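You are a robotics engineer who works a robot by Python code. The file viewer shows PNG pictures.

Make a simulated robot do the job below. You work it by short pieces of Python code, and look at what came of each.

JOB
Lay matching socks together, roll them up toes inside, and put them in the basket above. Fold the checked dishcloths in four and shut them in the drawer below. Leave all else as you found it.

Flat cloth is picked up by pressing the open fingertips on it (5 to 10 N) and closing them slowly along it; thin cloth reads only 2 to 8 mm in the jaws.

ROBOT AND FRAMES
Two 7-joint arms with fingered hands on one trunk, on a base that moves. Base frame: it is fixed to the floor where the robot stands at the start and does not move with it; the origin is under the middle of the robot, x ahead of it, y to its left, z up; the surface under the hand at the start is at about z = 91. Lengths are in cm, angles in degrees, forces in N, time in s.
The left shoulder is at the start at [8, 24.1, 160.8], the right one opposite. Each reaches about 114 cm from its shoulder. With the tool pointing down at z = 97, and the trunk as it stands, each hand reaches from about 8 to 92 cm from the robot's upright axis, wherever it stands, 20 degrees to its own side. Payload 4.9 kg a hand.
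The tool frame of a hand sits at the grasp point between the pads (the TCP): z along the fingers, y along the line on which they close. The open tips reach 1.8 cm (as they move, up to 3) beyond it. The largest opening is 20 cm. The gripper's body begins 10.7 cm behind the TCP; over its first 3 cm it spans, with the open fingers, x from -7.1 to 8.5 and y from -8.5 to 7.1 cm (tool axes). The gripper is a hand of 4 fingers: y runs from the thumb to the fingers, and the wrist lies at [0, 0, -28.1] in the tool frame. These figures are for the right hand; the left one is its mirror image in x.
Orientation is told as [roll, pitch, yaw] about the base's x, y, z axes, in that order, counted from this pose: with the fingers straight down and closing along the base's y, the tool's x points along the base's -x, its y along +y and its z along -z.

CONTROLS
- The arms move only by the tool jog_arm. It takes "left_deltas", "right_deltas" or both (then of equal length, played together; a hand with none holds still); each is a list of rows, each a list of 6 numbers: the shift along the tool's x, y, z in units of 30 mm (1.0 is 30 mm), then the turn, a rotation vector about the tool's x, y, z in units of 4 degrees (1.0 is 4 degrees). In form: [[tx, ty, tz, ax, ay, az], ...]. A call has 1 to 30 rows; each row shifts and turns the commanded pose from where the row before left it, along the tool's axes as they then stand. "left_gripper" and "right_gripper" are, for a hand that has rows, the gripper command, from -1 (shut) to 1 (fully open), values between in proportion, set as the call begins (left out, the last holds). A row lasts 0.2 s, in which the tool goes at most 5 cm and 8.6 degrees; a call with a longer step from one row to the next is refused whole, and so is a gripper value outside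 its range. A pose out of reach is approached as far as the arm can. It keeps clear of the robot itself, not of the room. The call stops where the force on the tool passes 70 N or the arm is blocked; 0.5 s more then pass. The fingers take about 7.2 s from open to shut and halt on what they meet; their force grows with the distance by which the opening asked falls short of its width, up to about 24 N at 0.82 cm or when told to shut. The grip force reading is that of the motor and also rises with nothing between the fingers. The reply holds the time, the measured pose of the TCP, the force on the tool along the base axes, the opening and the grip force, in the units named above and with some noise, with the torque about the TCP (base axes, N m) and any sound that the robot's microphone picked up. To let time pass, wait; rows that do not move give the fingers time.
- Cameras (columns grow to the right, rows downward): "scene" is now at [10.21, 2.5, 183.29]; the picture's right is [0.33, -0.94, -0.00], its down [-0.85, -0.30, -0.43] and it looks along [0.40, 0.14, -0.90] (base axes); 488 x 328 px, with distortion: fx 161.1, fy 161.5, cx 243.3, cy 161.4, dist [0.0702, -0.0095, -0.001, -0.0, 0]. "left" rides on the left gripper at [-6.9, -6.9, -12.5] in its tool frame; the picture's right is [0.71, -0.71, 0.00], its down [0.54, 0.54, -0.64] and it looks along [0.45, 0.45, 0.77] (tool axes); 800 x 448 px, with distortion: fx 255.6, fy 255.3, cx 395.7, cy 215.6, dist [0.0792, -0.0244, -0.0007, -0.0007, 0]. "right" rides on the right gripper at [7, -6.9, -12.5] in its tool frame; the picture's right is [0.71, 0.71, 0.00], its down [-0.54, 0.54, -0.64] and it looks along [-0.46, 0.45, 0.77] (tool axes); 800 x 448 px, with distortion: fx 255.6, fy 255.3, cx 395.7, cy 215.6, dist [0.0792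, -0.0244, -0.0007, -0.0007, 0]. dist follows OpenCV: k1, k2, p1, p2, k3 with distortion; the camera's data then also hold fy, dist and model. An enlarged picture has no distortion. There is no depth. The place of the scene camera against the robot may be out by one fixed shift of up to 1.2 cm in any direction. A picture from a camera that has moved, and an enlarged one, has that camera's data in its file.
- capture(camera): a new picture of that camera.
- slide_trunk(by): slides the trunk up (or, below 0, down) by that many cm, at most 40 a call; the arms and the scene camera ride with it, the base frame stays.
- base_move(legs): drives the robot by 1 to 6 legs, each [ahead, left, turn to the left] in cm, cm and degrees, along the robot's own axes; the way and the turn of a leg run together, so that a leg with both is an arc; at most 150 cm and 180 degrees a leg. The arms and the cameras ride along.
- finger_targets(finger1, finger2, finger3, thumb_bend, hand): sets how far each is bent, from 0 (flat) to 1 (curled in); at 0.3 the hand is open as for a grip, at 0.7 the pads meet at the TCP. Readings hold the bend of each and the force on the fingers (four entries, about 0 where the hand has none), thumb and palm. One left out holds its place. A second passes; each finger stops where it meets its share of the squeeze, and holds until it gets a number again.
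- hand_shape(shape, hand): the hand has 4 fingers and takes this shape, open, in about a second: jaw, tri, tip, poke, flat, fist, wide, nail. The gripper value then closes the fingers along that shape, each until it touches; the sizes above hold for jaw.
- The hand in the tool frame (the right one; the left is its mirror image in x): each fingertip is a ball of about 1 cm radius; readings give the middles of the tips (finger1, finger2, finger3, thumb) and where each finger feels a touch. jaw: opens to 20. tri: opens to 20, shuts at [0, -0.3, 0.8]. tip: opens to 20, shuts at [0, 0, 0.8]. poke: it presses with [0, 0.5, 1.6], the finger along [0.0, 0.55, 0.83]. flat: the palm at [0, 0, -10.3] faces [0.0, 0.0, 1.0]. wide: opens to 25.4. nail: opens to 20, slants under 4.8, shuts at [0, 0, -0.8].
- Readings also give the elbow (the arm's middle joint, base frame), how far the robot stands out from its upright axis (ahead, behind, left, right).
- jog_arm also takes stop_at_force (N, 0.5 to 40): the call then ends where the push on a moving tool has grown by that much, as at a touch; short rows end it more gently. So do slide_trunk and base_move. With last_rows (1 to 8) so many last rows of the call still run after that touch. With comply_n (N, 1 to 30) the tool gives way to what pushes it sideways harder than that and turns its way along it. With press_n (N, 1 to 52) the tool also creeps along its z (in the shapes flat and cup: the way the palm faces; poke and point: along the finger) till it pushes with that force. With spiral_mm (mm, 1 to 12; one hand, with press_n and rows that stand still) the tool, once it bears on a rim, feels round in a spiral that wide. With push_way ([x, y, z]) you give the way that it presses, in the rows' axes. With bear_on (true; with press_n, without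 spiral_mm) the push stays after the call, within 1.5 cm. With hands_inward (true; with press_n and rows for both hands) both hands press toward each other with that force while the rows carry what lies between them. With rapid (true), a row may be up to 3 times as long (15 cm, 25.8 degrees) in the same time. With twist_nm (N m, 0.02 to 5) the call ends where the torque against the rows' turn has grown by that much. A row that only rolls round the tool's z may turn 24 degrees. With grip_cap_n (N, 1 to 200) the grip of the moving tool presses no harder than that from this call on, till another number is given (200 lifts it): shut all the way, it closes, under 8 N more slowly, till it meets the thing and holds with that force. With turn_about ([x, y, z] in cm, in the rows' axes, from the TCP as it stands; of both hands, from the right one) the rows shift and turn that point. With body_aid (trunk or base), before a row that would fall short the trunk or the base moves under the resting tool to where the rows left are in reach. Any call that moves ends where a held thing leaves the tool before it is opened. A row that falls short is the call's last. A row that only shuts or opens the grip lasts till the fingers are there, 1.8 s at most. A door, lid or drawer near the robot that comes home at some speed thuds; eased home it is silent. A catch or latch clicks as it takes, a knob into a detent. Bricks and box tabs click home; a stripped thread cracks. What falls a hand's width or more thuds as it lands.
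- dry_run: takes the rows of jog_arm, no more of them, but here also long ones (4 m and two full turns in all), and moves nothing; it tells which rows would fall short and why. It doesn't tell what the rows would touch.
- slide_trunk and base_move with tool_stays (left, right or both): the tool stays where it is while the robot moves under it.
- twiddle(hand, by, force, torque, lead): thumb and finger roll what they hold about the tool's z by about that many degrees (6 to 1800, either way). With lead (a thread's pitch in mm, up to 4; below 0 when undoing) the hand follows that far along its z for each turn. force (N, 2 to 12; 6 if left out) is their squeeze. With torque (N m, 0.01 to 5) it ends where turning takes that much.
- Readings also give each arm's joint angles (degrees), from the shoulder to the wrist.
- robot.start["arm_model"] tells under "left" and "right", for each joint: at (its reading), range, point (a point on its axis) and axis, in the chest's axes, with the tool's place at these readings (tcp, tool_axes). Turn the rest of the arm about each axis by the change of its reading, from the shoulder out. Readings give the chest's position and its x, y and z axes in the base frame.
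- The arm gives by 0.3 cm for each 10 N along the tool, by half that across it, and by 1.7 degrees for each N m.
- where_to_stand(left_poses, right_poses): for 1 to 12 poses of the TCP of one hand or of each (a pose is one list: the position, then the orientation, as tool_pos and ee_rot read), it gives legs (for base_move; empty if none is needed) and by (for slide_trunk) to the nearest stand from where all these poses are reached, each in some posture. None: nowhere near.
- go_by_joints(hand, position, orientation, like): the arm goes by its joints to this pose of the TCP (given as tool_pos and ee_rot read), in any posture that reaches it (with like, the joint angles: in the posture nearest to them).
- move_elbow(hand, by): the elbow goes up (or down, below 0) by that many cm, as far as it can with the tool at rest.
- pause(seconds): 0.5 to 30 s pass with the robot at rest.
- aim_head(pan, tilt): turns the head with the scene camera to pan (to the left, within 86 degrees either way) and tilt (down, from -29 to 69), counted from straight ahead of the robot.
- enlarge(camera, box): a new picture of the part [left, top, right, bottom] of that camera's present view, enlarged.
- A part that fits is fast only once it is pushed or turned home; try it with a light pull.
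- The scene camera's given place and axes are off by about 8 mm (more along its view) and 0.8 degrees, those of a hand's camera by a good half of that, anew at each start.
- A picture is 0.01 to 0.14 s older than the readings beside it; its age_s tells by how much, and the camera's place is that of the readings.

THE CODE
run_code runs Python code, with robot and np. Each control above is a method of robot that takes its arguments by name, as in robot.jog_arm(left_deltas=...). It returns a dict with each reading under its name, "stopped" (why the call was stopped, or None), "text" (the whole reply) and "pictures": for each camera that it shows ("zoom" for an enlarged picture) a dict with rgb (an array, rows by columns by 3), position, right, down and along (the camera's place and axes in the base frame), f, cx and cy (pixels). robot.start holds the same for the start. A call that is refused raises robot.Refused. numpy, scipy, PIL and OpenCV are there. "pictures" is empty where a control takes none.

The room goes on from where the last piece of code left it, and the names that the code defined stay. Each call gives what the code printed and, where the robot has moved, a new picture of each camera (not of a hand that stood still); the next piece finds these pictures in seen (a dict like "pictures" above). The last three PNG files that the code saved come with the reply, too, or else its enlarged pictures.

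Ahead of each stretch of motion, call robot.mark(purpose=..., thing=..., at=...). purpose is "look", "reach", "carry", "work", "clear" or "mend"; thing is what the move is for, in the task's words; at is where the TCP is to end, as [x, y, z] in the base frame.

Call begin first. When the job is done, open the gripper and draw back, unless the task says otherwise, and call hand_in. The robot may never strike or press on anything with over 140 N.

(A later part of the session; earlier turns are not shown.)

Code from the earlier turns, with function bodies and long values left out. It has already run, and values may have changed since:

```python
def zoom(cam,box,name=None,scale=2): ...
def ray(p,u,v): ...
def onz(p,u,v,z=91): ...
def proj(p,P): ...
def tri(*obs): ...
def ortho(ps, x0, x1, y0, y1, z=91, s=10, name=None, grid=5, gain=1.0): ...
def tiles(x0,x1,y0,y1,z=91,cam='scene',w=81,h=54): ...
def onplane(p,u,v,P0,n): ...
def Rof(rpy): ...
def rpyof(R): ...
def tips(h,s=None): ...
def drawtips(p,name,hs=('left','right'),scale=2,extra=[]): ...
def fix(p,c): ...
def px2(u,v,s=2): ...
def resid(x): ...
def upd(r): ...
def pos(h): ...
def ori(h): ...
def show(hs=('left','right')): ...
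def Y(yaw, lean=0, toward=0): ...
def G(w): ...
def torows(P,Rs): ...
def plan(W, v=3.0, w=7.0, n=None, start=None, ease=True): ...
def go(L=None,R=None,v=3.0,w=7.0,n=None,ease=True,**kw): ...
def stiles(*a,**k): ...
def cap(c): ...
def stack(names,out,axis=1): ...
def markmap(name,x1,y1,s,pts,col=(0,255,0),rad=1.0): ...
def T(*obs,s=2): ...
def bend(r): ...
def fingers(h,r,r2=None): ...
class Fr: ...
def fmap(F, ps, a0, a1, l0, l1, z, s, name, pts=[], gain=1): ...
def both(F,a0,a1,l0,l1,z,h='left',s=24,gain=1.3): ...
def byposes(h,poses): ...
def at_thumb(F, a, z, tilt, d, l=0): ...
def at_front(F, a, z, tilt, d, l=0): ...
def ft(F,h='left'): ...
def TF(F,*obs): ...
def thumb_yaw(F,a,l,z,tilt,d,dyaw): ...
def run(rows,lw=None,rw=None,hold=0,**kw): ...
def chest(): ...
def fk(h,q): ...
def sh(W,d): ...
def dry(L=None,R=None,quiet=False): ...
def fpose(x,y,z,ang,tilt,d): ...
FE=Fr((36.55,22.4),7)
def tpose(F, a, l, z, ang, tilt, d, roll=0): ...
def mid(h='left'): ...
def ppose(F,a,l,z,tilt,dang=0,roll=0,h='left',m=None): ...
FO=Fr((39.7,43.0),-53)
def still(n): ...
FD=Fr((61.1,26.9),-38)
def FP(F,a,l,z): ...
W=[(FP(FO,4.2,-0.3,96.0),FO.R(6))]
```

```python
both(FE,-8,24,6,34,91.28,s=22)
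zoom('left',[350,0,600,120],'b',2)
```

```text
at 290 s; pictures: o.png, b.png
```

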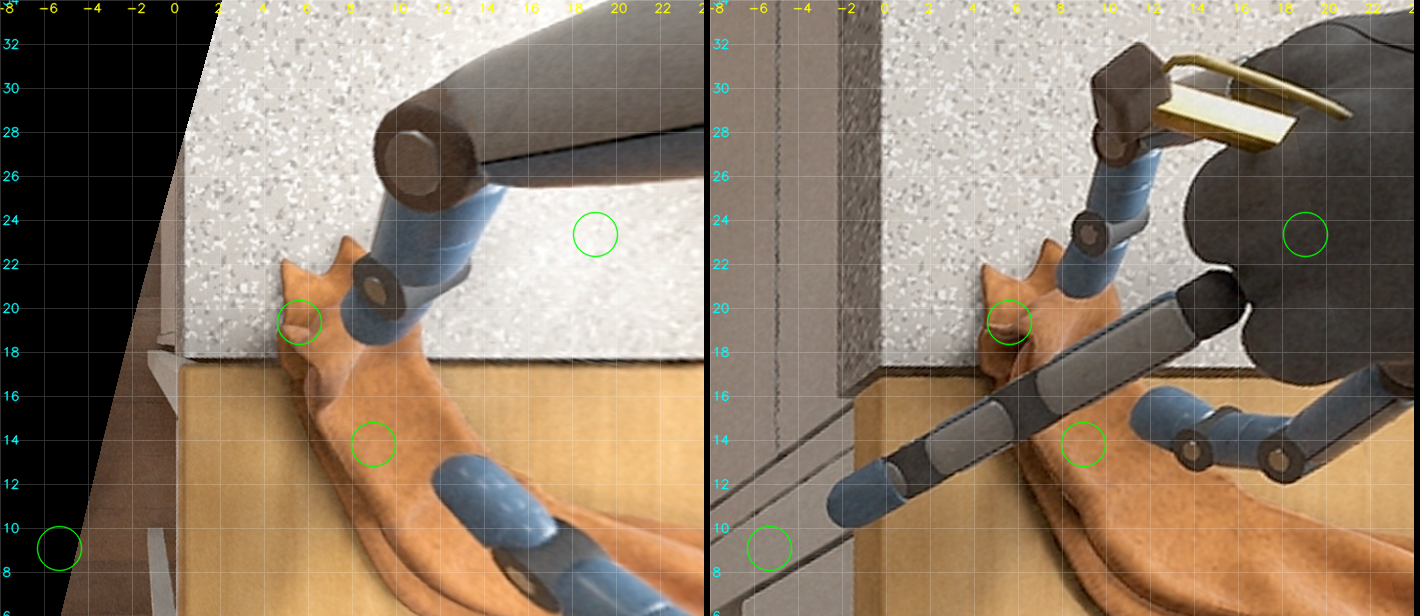

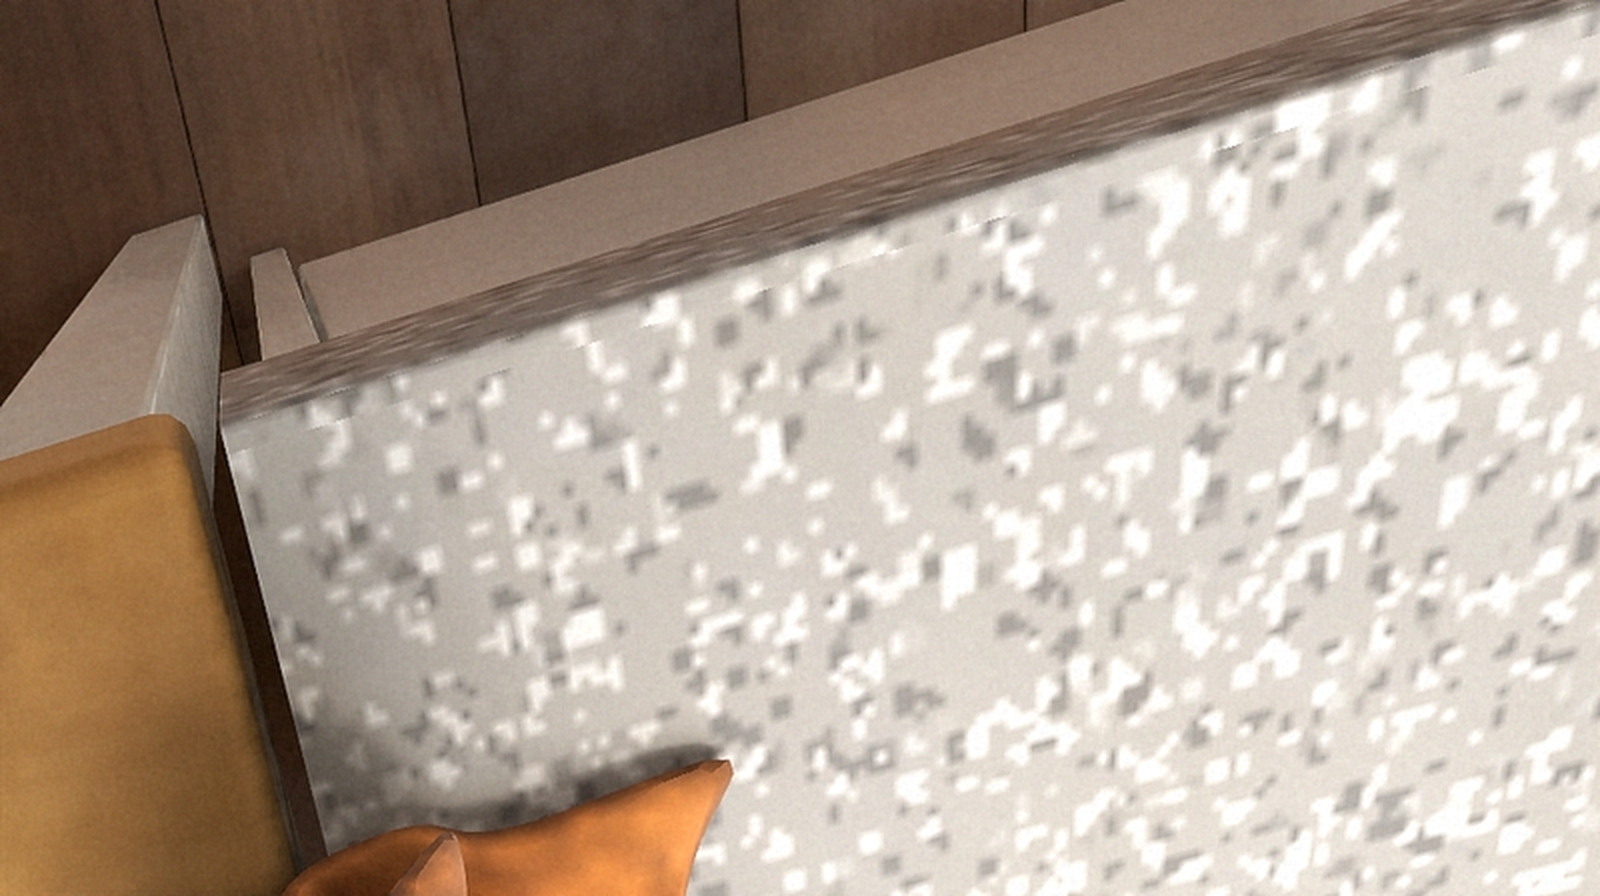

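```python
d=6.5
W=[tpose(FO,3.4,0.6,93.0,-55,0,d)]
robot.mark(purpose='reach',thing='orange socks',at=list(map(float,W[-1][0])))
r=go(L=W,v=1.2)
r=run({'left':still(4)},press_n=6); show(['left']); ft(FO)
zc=tips('left')[3][2]
W=[tpose(FE,0.8,19.3,zc,-27,0,d)]
robot.mark(purpose='work',thing='orange socks',at=list(map(float,W[-1][0])))
r=go(L=W,v=0.9,w=3,press_n=6)
show(['left']); ft(FE)
zoom('left',[300,90,540,290],'b',2); zoom('scene',[185,105,240,150],'a',2); both(FE,-8,24,6,34,91.5,s=22)
```

```text
t 293.0 stopped None
  left p [44.17, 37.96, 93.49] rpy [-0.2, 0.0, -145.0] F [0.4, -1.7, 2.6] w 4.6 g 0.0 ff [0.0, 0.0, 0.0, 0.0, 0.0, 0.1]
     j [61.9, 83.4, -123.0, 103.8, 73.6, -60.2, -6.6] elb [17.2, 61.4, 143.4] tips [[-14.63, 0.0, -1.34], [0.07, 3.22, 0.76], [14.67, 0.0, -1.27], [0.06, -3.17, 0.78]]
front,rear: [array([ 9.93,  0.49, 92.72]), array([ 3.55,  0.71, 92.72])]
t 295.9 stopped None
  left p [37.84, 40.17, 93.27] rpy [0.2, -0.1, -117.2] F [0.6, -0.8, 5.2] w 4.67 g 0.0 ff [0.0, 0.1, 0.1, 0.0, 0.0, 0.0]
     j [71.8, 81.0, -123.4, 111.8, 66.9, -63.2, 21.2] elb [10.3, 64.6, 141.5] tips [[-14.63, 0.0, -1.34], [0.07, 3.22, 0.76], [14.67, 0.0, -1.27], [0.06, -3.17, 0.78]]
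front,rear: [array([ 6.15, 15.73, 92.52]), array([ 0.86, 19.31, 92.48])]
at 296 s; pictures: scene, left, b.png, a.png, o.png
```

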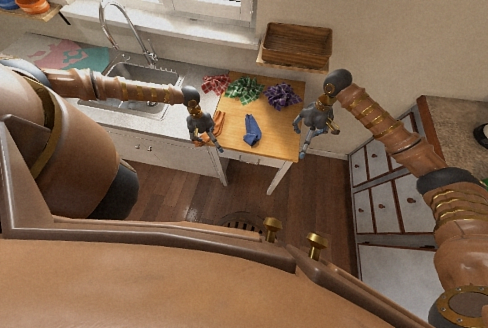

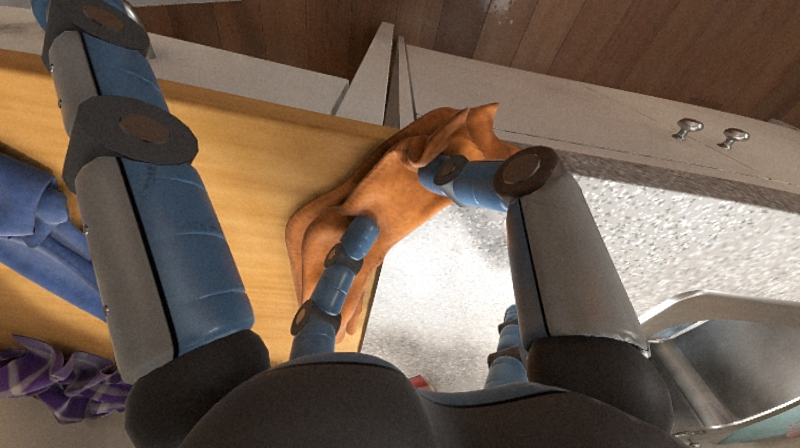

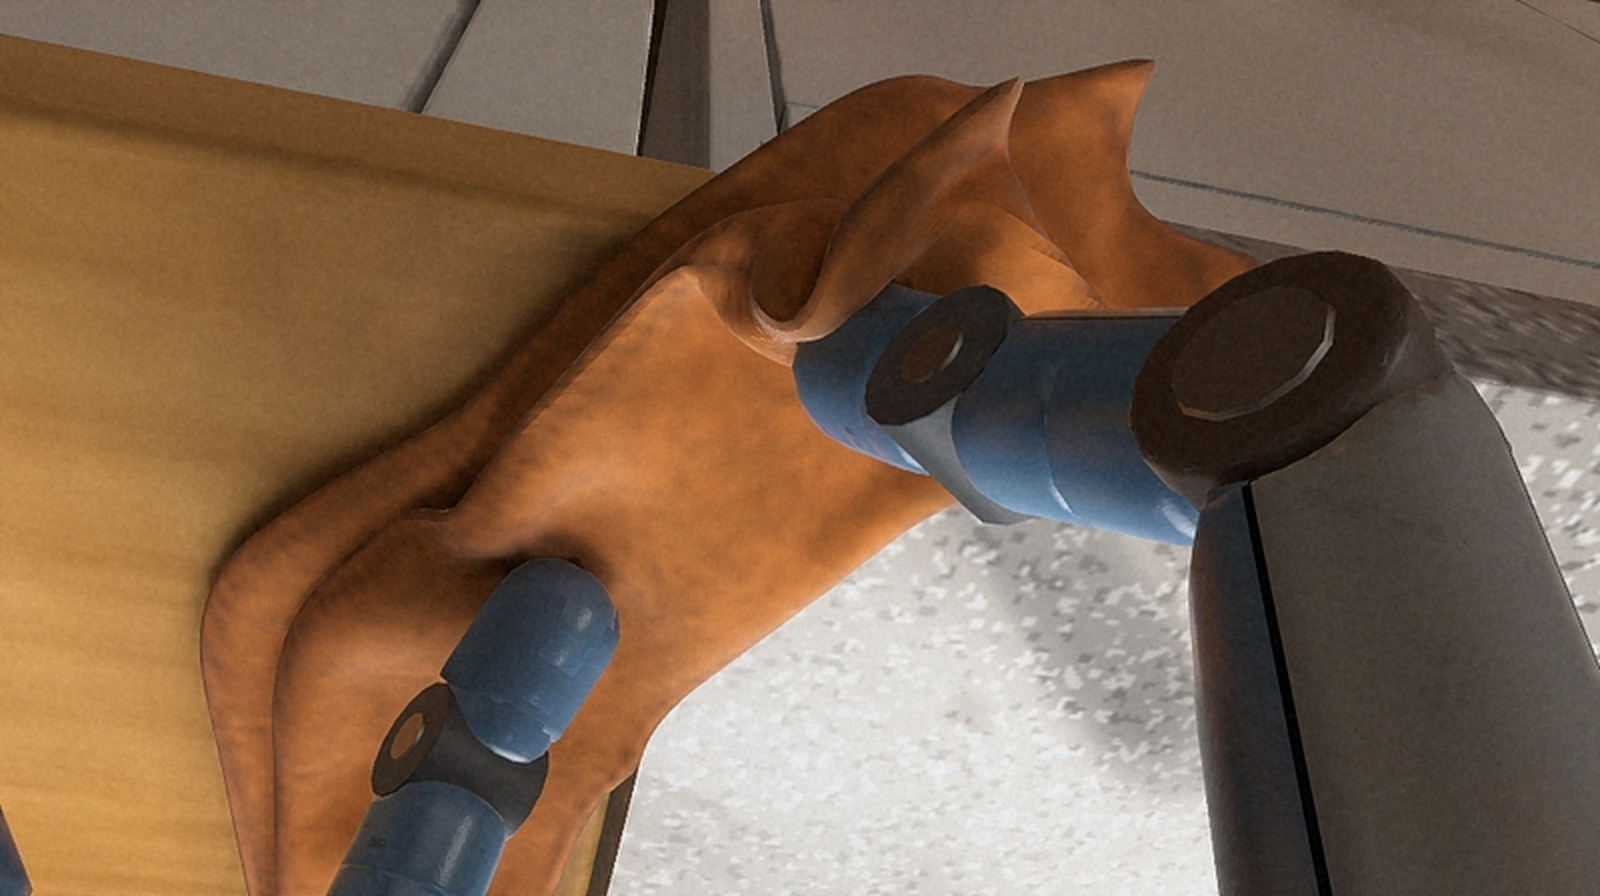

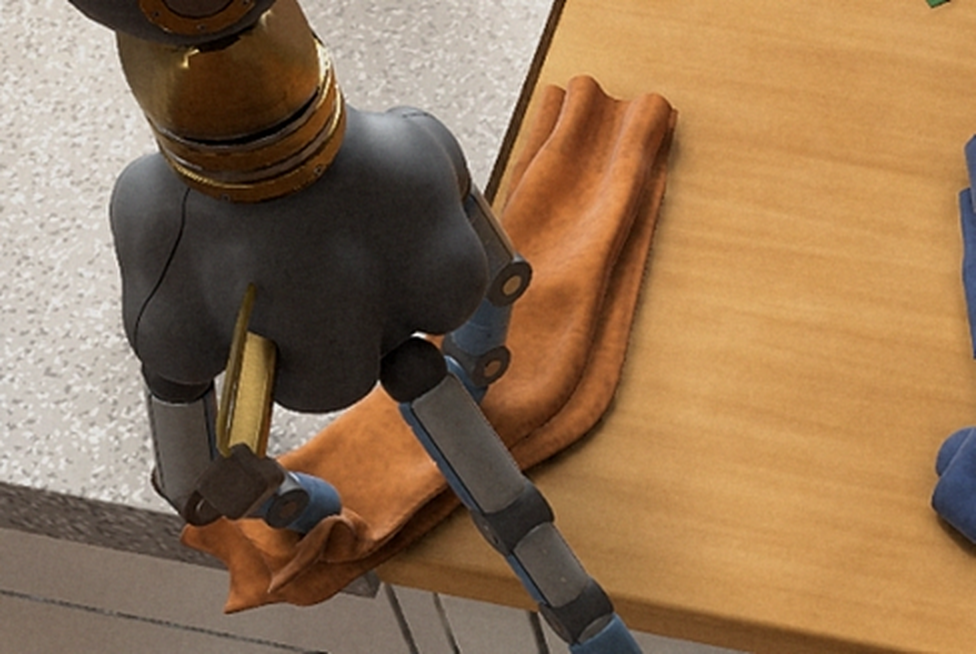

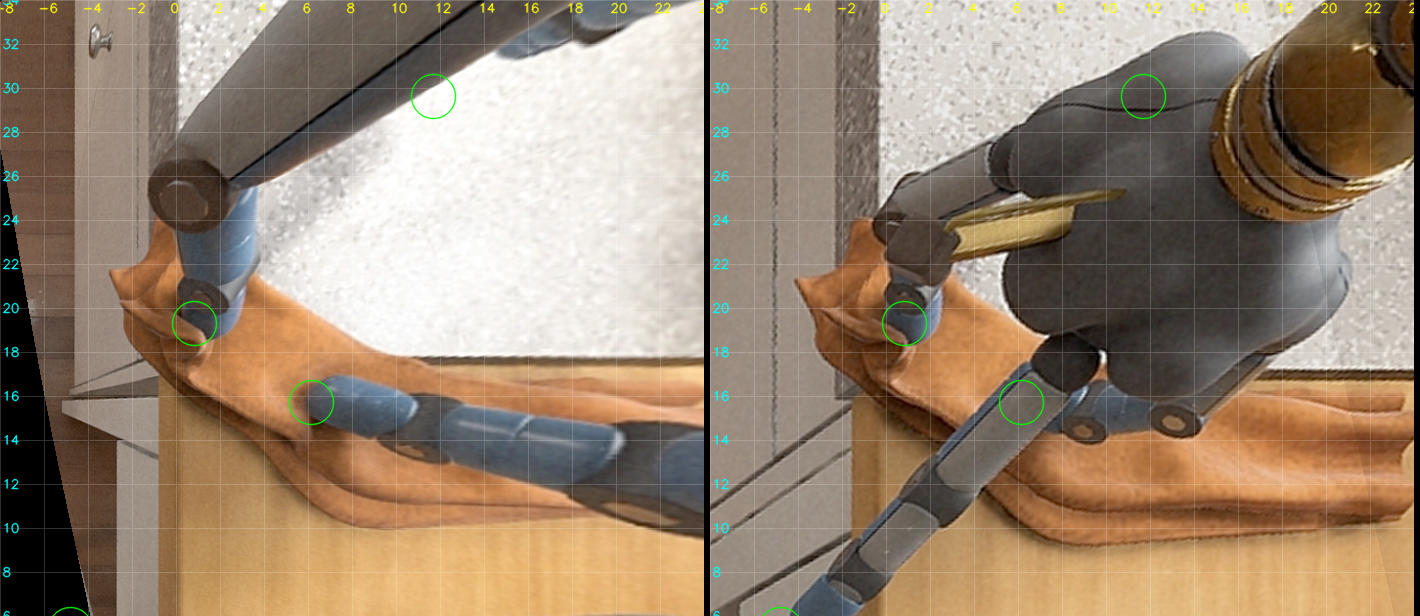

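```python
W=[tpose(FE,0.25,19.3,92.48,-27,0,6.5)]
robot.mark(purpose='work',thing='orange socks',at=list(map(float,W[-1][0])))
r=go(L=W,n=2,ease=False,press_n=6)
W=[tpose(FE,-0.6,19.8,95.5,-28,-4,6.8,2),tpose(FE,-4.5,22.3,95.3,-30,-18,7.6,6),tpose(FE,-6.3,23.3,91.5,-31,-34,8.6,9)]
if dry(L=W+[tpose(FE,-4,22,87.6,-31,-42,8.8,10),tpose(FE,-1.2,20.6,87.5,-31,-42,8.8,10)]):
    robot.mark(purpose='reach',thing='orange socks',at=list(map(float,W[-1][0])))
    r=go(L=W,v=1.6,w=5,lw=6.9)
    show(['left']); ft(FE)
    zoom('left',[270,110,510,310],'b',2); zoom('scene',[185,112,230,150],'a',2)
```

```text
every row is in reach
t 299.5 stopped None
  left p [29.86, 42.72, 94.28] rpy [34.1, 9.0, -121.1] F [0.6, -1.6, 0.5] w 6.95 g 0.1 ff [0.0, 0.1, 0.0, 0.1, 0.1, 0.0]
     j [105.9, 78.7, -138.1, 127.1, 25.7, -30.5, 19.1] elb [-15.8, 66.5, 139.0] tips [[-14.63, 0.0, -1.34], [-0.03, 4.38, 0.85], [14.67, 0.0, -1.27], [-0.02, -4.51, 0.77]]
front,rear: [array([-1.12, 18.21, 96.01]), array([-6.47, 23.4 , 91.15])]
at 300 s; pictures: scene, left, b.png, a.png
```

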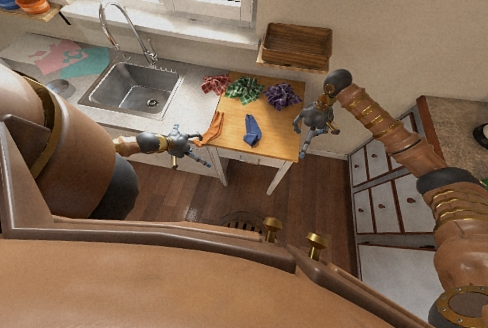

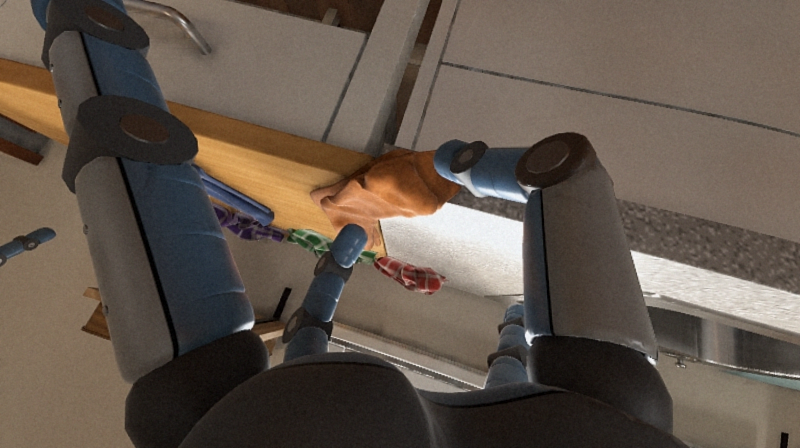

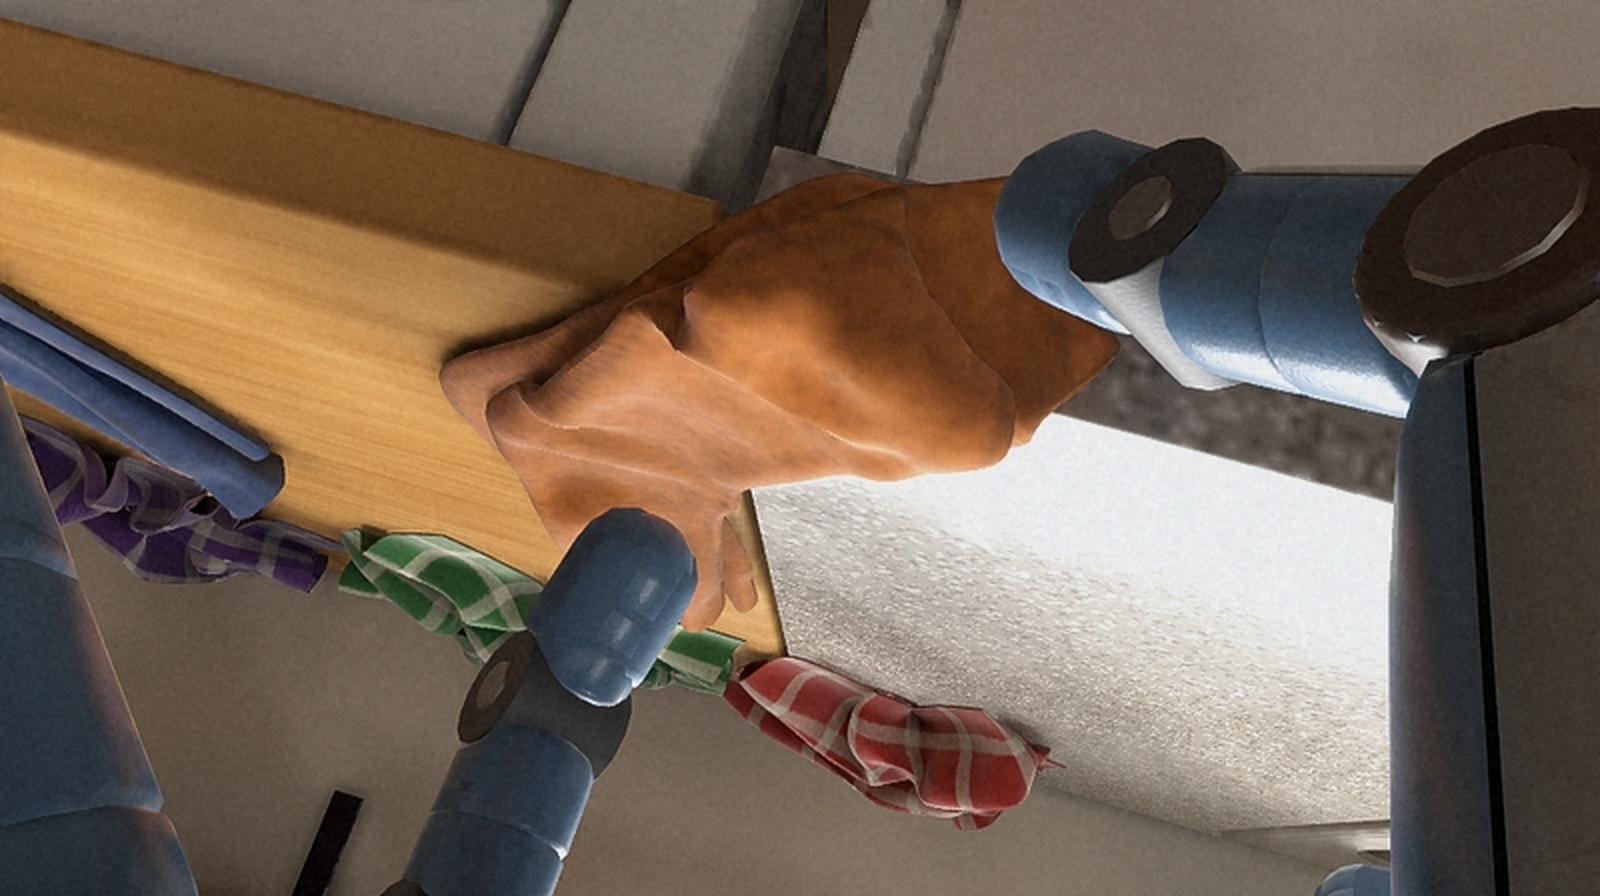

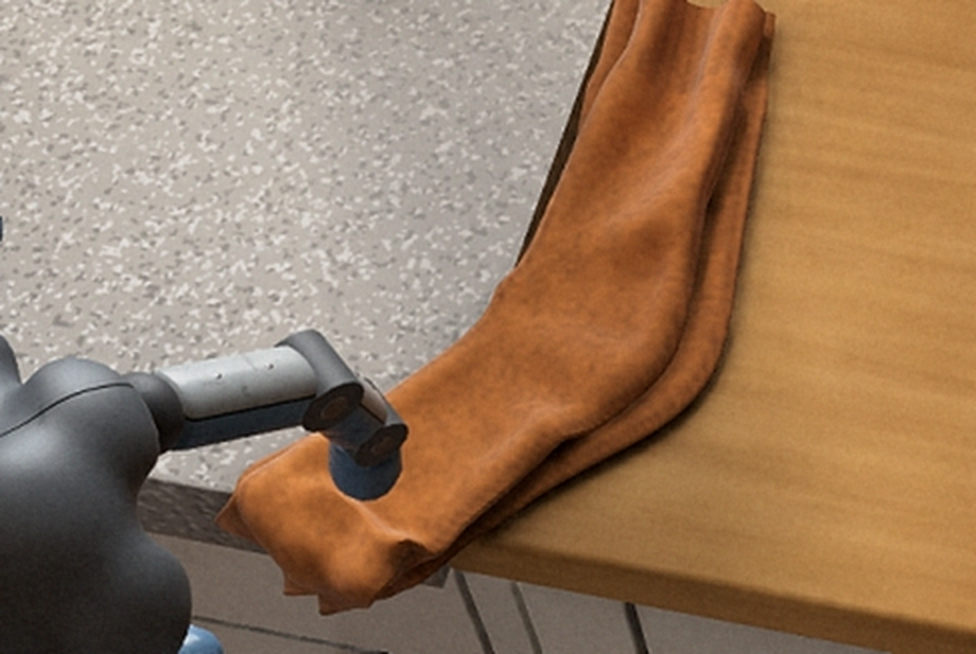

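```python
print('L left horn',TF(FE,('b',1120,345),('a',218,523)))
print('U right horn',TF(FE,('b',903,190),('a',320,612)))
print('L right shoulder',TF(FE,('b',840,175),('a',372,605)))
print('L right horn?',TF(FE,('b',1010,180),('a',286,595)))
print('U left',TF(FE,('b',1012,420),('a',240,490)))
print('U pleat',TF(FE,('b',640,310),('a',440,558)))
print('counter corner low',TF(FE,('b',775,148),('a',443,588)))
```

```text
L left horn (array([-0.53, 24.93, 89.75]), [0.24, 0.24])
U right horn (array([-2.71, 20.72, 89.1 ]), [0.25, 0.25])
L right shoulder (array([-1.69, 19.42, 88.42]), [0.32, 0.32])
L right horn? (array([-1.86, 22.43, 87.97]), [0.13, 0.13])
U left (array([-0.15, 23.6 , 91.58]), [0.09, 0.09])
U pleat (array([-0.96, 16.61, 91.48]), [0.41, 0.41])
counter corner low (array([ 0.13, 17.74, 87.05]), [0.3, 0.3])
at 300 s; pictures: none, as the robot has not moved
```

```python
W=[tpose(FE,-4.6,22.6,86.9,-31,-43,9.8,10),tpose(FE,-1.12,20.8,86.5,-31,-44,10,10)]
seq=[(-1.12,20.8,87.2,-44,9.55),(-1.12,20.8,87.9,-44,9.0),(-1.12,20.8,88.6,-43,8.45),(-1.12,20.8,89.3,-42,7.9),(-1.12,20.8,90.0,-41,7.35),(-1.12,20.8,90.7,-40,6.8),(-1.1,20.8,91.4,-38,6.25),(-1.0,20.8,92.0,-36,5.7),(-.75,20.7,92.45,-33,5.15),(-.4,20.6,92.65,-29,4.6),(-.1,20.5,92.7,-24,4.05),(0.1,20.4,92.7,-18,3.5),(0.3,20.3,92.7,-12,3.2),(0.35,20.3,92.7,-7,3.2)]
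poses=[tpose(FE,a,l,z,-31,t,d,10-i*0.4) for i,(a,l,z,t,d) in enumerate(seq)]
if dry(L=W+poses[2::3]):
    robot.mark(purpose='reach',thing='orange socks',at=list(map(float,poses[-1][0])))
    r=go(L=W,v=1.5,w=4,lw=8.1)
    show(['left']); ft(FE)
    zoom('left',[270,110,510,310],'c',2)
    if not r['bad']:
        r=run(byposes('left',poses),lw=1.3,grip_cap_n=8)
        show(['left']); ft(FE)
        zoom('left',[290,90,510,290],'b',2); zoom('scene',[185,112,230,150],'a',2)
```

```text
every row is in reach
t 301.3 stopped None
  left p [35.15, 40.74, 90.55] rpy [44.0, 9.8, -121.1] F [-0.3, -1.6, -0.9] w 8.07 g 0.1 ff [0.0, 0.0, 0.0, 0.1, 0.0, 0.0]
     j [103.6, 71.3, -139.3, 117.2, 14.2, -18.9, 25.3] elb [-13.7, 64.9, 133.5] tips [[-14.63, 0.0, -1.34], [-0.01, 4.98, 0.77], [14.67, 0.0, -1.27], [-0.05, -5.01, 0.78]]
front,rear: [array([ 3.77, 15.44, 93.41]), array([-1.17, 20.77, 86.56])]
t 304.6 stopped None
  left p [35.66, 41.8, 93.67] rpy [7.0, 4.8, -120.9] F [0.4, -0.5, -0.1] w 1.39 g 0.1 ff [0.0, 0.0, 0.0, 0.0, 0.1, 0.1]
     j [72.7, 89.3, -133.0, 119.3, 54.8, -49.8, 30.1] elb [9.5, 65.9, 147.4] tips [[-14.43, 0.02, -1.19], [0.07, 1.6, 0.79], [14.67, 0.0, -1.27], [0.05, -1.57, 0.76]]
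front,rear: [array([ 2.88, 18.42, 93.09]), array([ 0.4 , 20.37, 92.73])]
at 305 s; pictures: scene, left, c.png, b.png, a.png
```

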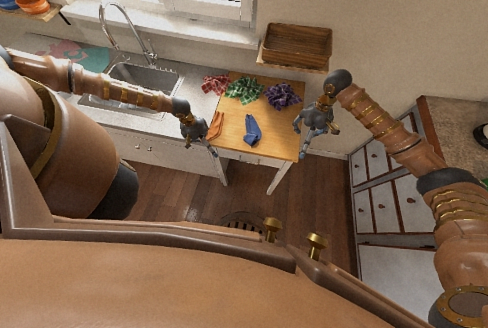

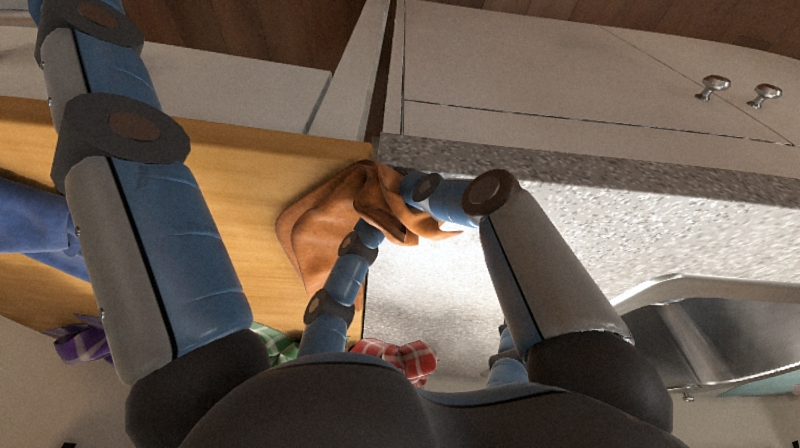

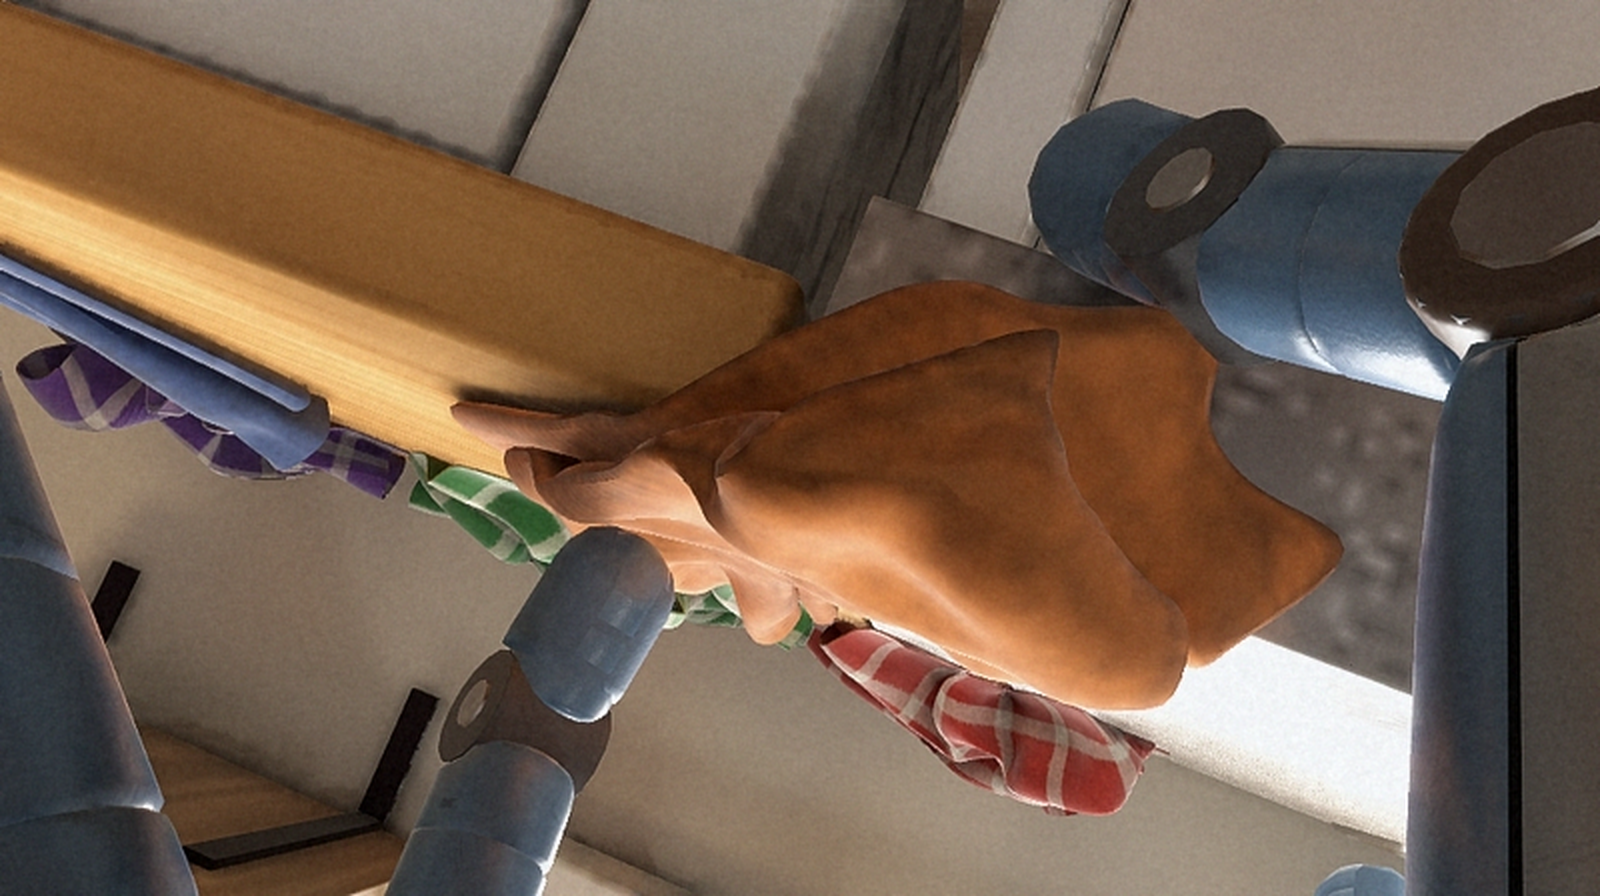

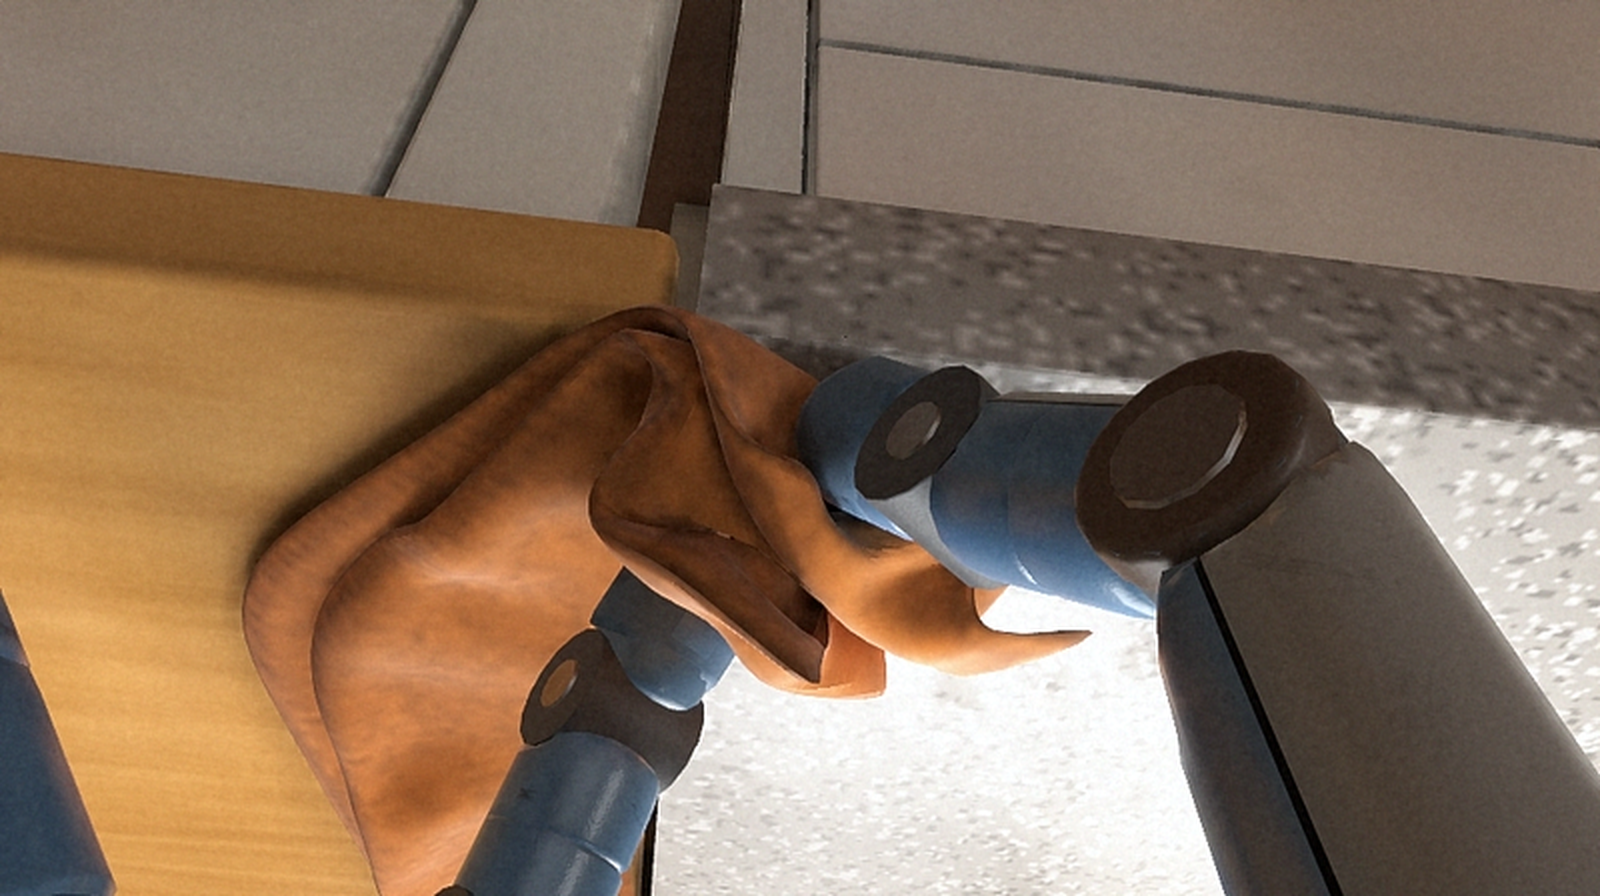

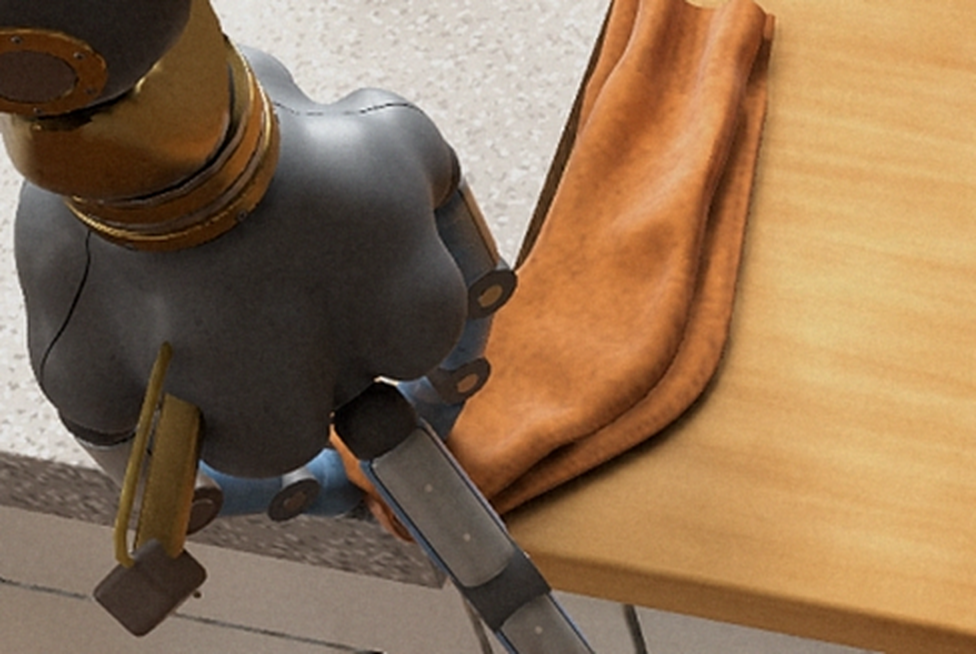

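```python
r=upd(robot.finger_targets(hand='left',finger1=0,finger3=0,finger2=0.73,thumb_bend=0.73))
show(['left']); m=mid('left'); print(m)
c=tips('left')[[1,3]].mean(0)
FA=Fr(c[:2],-34); print(c,FE.of(c))
W=[ppose(FA,0.3,0,93.9,12,2,3,m=m),ppose(FA,1.2,0,94.35,33,1,1,m=m),ppose(FA,1.7,0,94.2,50,0,0,m=m)]
if dry(L=W):
    robot.mark(purpose='work',thing='orange socks',at=list(map(float,W[-1][0])))
    r=go(L=W,v=1.0,w=6)
    show(['left']); ft(FA)
    zoom('left',[290,90,510,290],'b',2); zoom('scene',[185,112,230,150],'a',2)
```

```text
t 306.2 stopped None
  left p [35.64, 41.8, 93.68] rpy [7.1, 4.9, -121.0] F [0.6, -0.8, -0.2] w 13.85 g 0.0 ff [0.1, 0.1, 0.1, 0.0, 0.0, 0.0]
     j [72.7, 89.3, -133.1, 119.3, 54.8, -49.8, 30.1] elb [9.5, 65.8, 147.4] tips [[-15.13, 0.01, -1.79], [0.05, 1.44, 0.95], [14.82, -0.06, -1.55], [0.08, -0.77, 0.67]]
[0.07 0.33 0.81]
[36.08 41.69 92.93] [ 1.88 19.2  92.93]
every row is in reach
t 309.1 stopped None
  left p [37.76, 40.37, 95.0] rpy [-50.1, 0.1, -124.0] F [-1.8, -0.8, 0.8] w 14.21 g 0.0 ff [0.0, 0.0, 0.0, 0.0, 0.1, 0.0]
     j [37.0, 79.5, -129.0, 77.4, 95.5, -99.2, 8.9] elb [30.0, 47.7, 140.1] tips [[-15.37, -0.02, -2.24], [-0.03, 1.33, 0.84], [14.82, -0.06, -1.55], [0.08, -0.77, 0.67]]
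front,rear: [array([ 2.34, -0.18, 93.44]), array([ 1.12, -0.07, 95.16])]
at 309 s; pictures: scene, left, b.png, a.png
```

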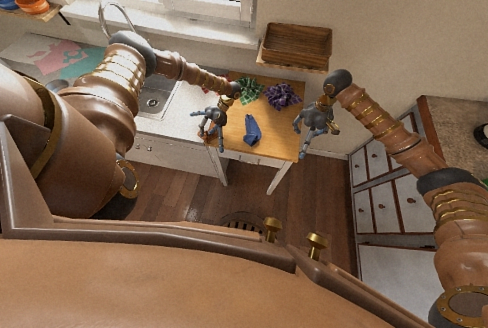

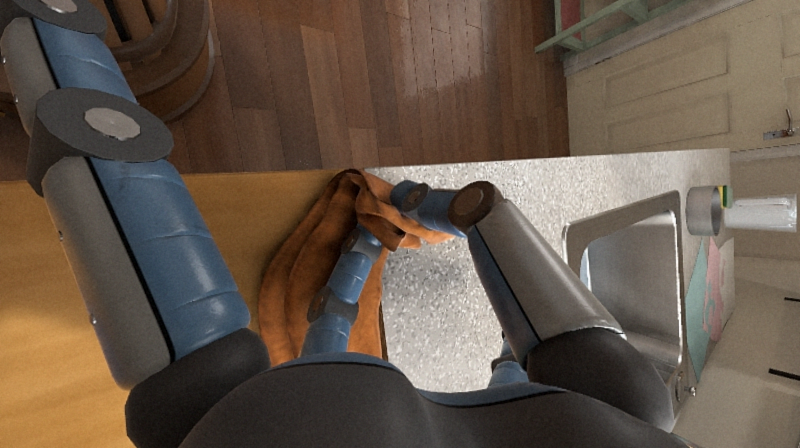

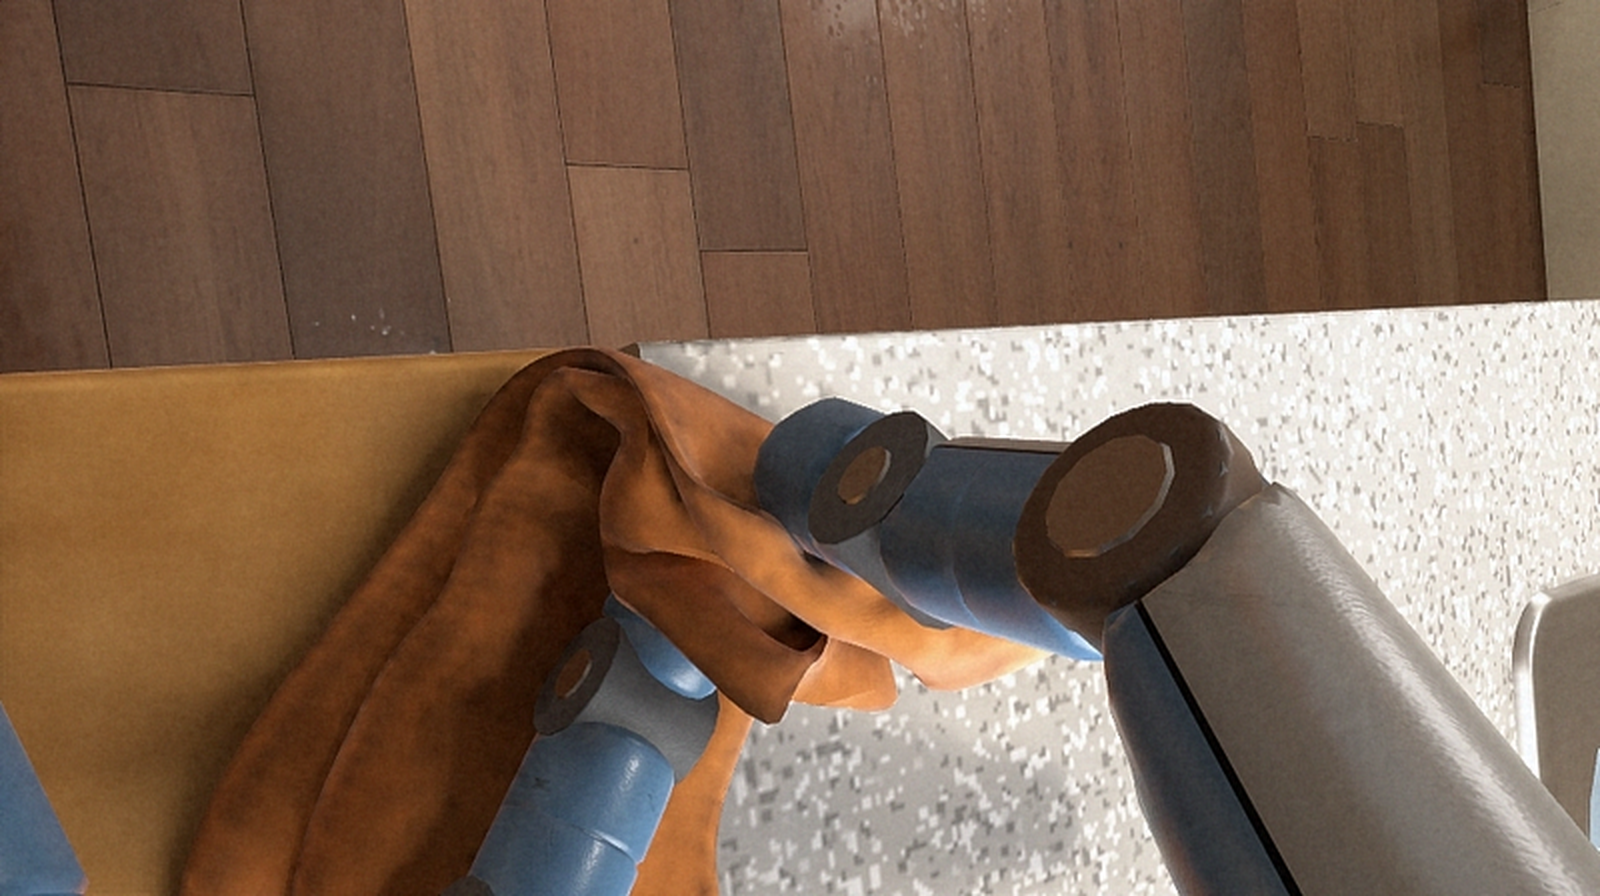

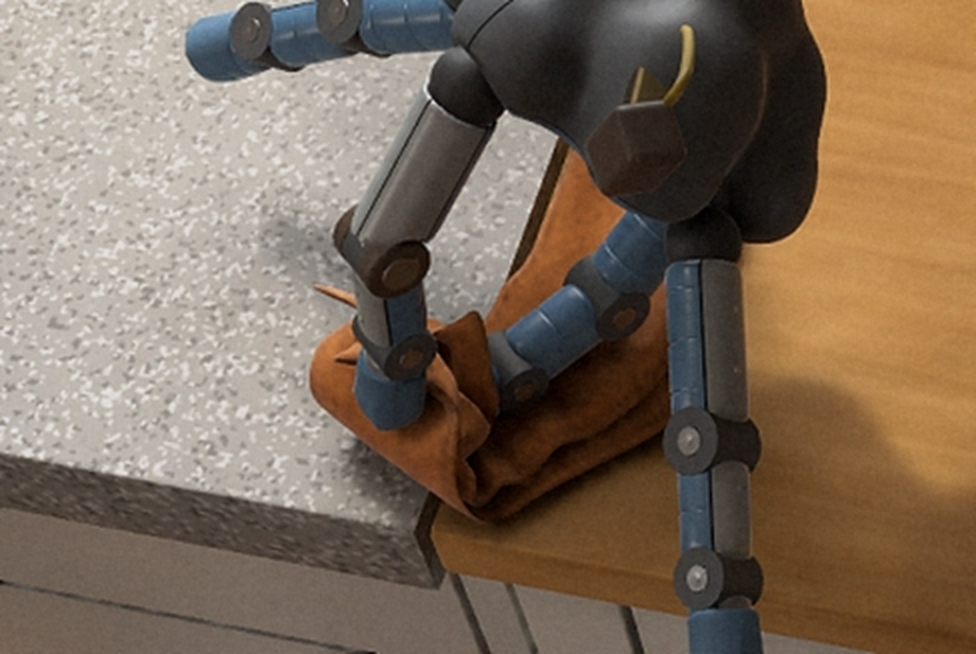

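```python
m=mid('left')
W=[ppose(FA,2.3,-0.7,94.1,50,-22,0,m=m)]
robot.mark(purpose='work',thing='orange socks',at=list(map(float,W[-1][0])))
r=go(L=W,v=0.6,w=5); ft(FA)
zoom('scene',[185,112,230,150],'c',2)
a0,l0,_=FA.of(tips('left')[3])
seq=[(94.95,42,2.6),(94.9,34,3.1),(94.75,26,3.6),(94.3,18,3.6),(93.8,10,3.6),(93.3,2,3.6),(92.9,-4,3.6)]
poses=[tpose(FA,a0,l0,z,-56,t,d,0) for z,t,d in seq]
r=run(byposes('left',poses),lw=1.7); show(['left']); ft(FA)
zoom('left',[290,90,510,290],'b',2); zoom('scene',[185,112,230,150],'a',2)
```

```text
front,rear: [array([ 2.8 , -0.86, 93.21]), array([ 1.71, -0.31, 94.93])]
t 313.3 stopped None
  left p [38.35, 39.06, 93.91] rpy [3.7, -0.2, -146.1] F [-0.4, -2.1, 3.0] w 1.73 g 0.0 ff [0.0, 0.0, 0.1, 0.0, 0.0, 0.0]
     j [70.3, 84.6, -125.9, 112.7, 69.3, -56.1, -6.5] elb [11.4, 64.7, 144.3] tips [[-14.65, 0.0, -1.29], [0.02, 1.8, 0.77], [14.66, 0.05, -1.36], [0.04, -1.74, 0.8]]
front,rear: [array([ 5.07, -1.59, 93.26]), array([ 1.81, -0.24, 93.  ])]
at 313 s; pictures: scene, left, c.png, b.png, a.png
```

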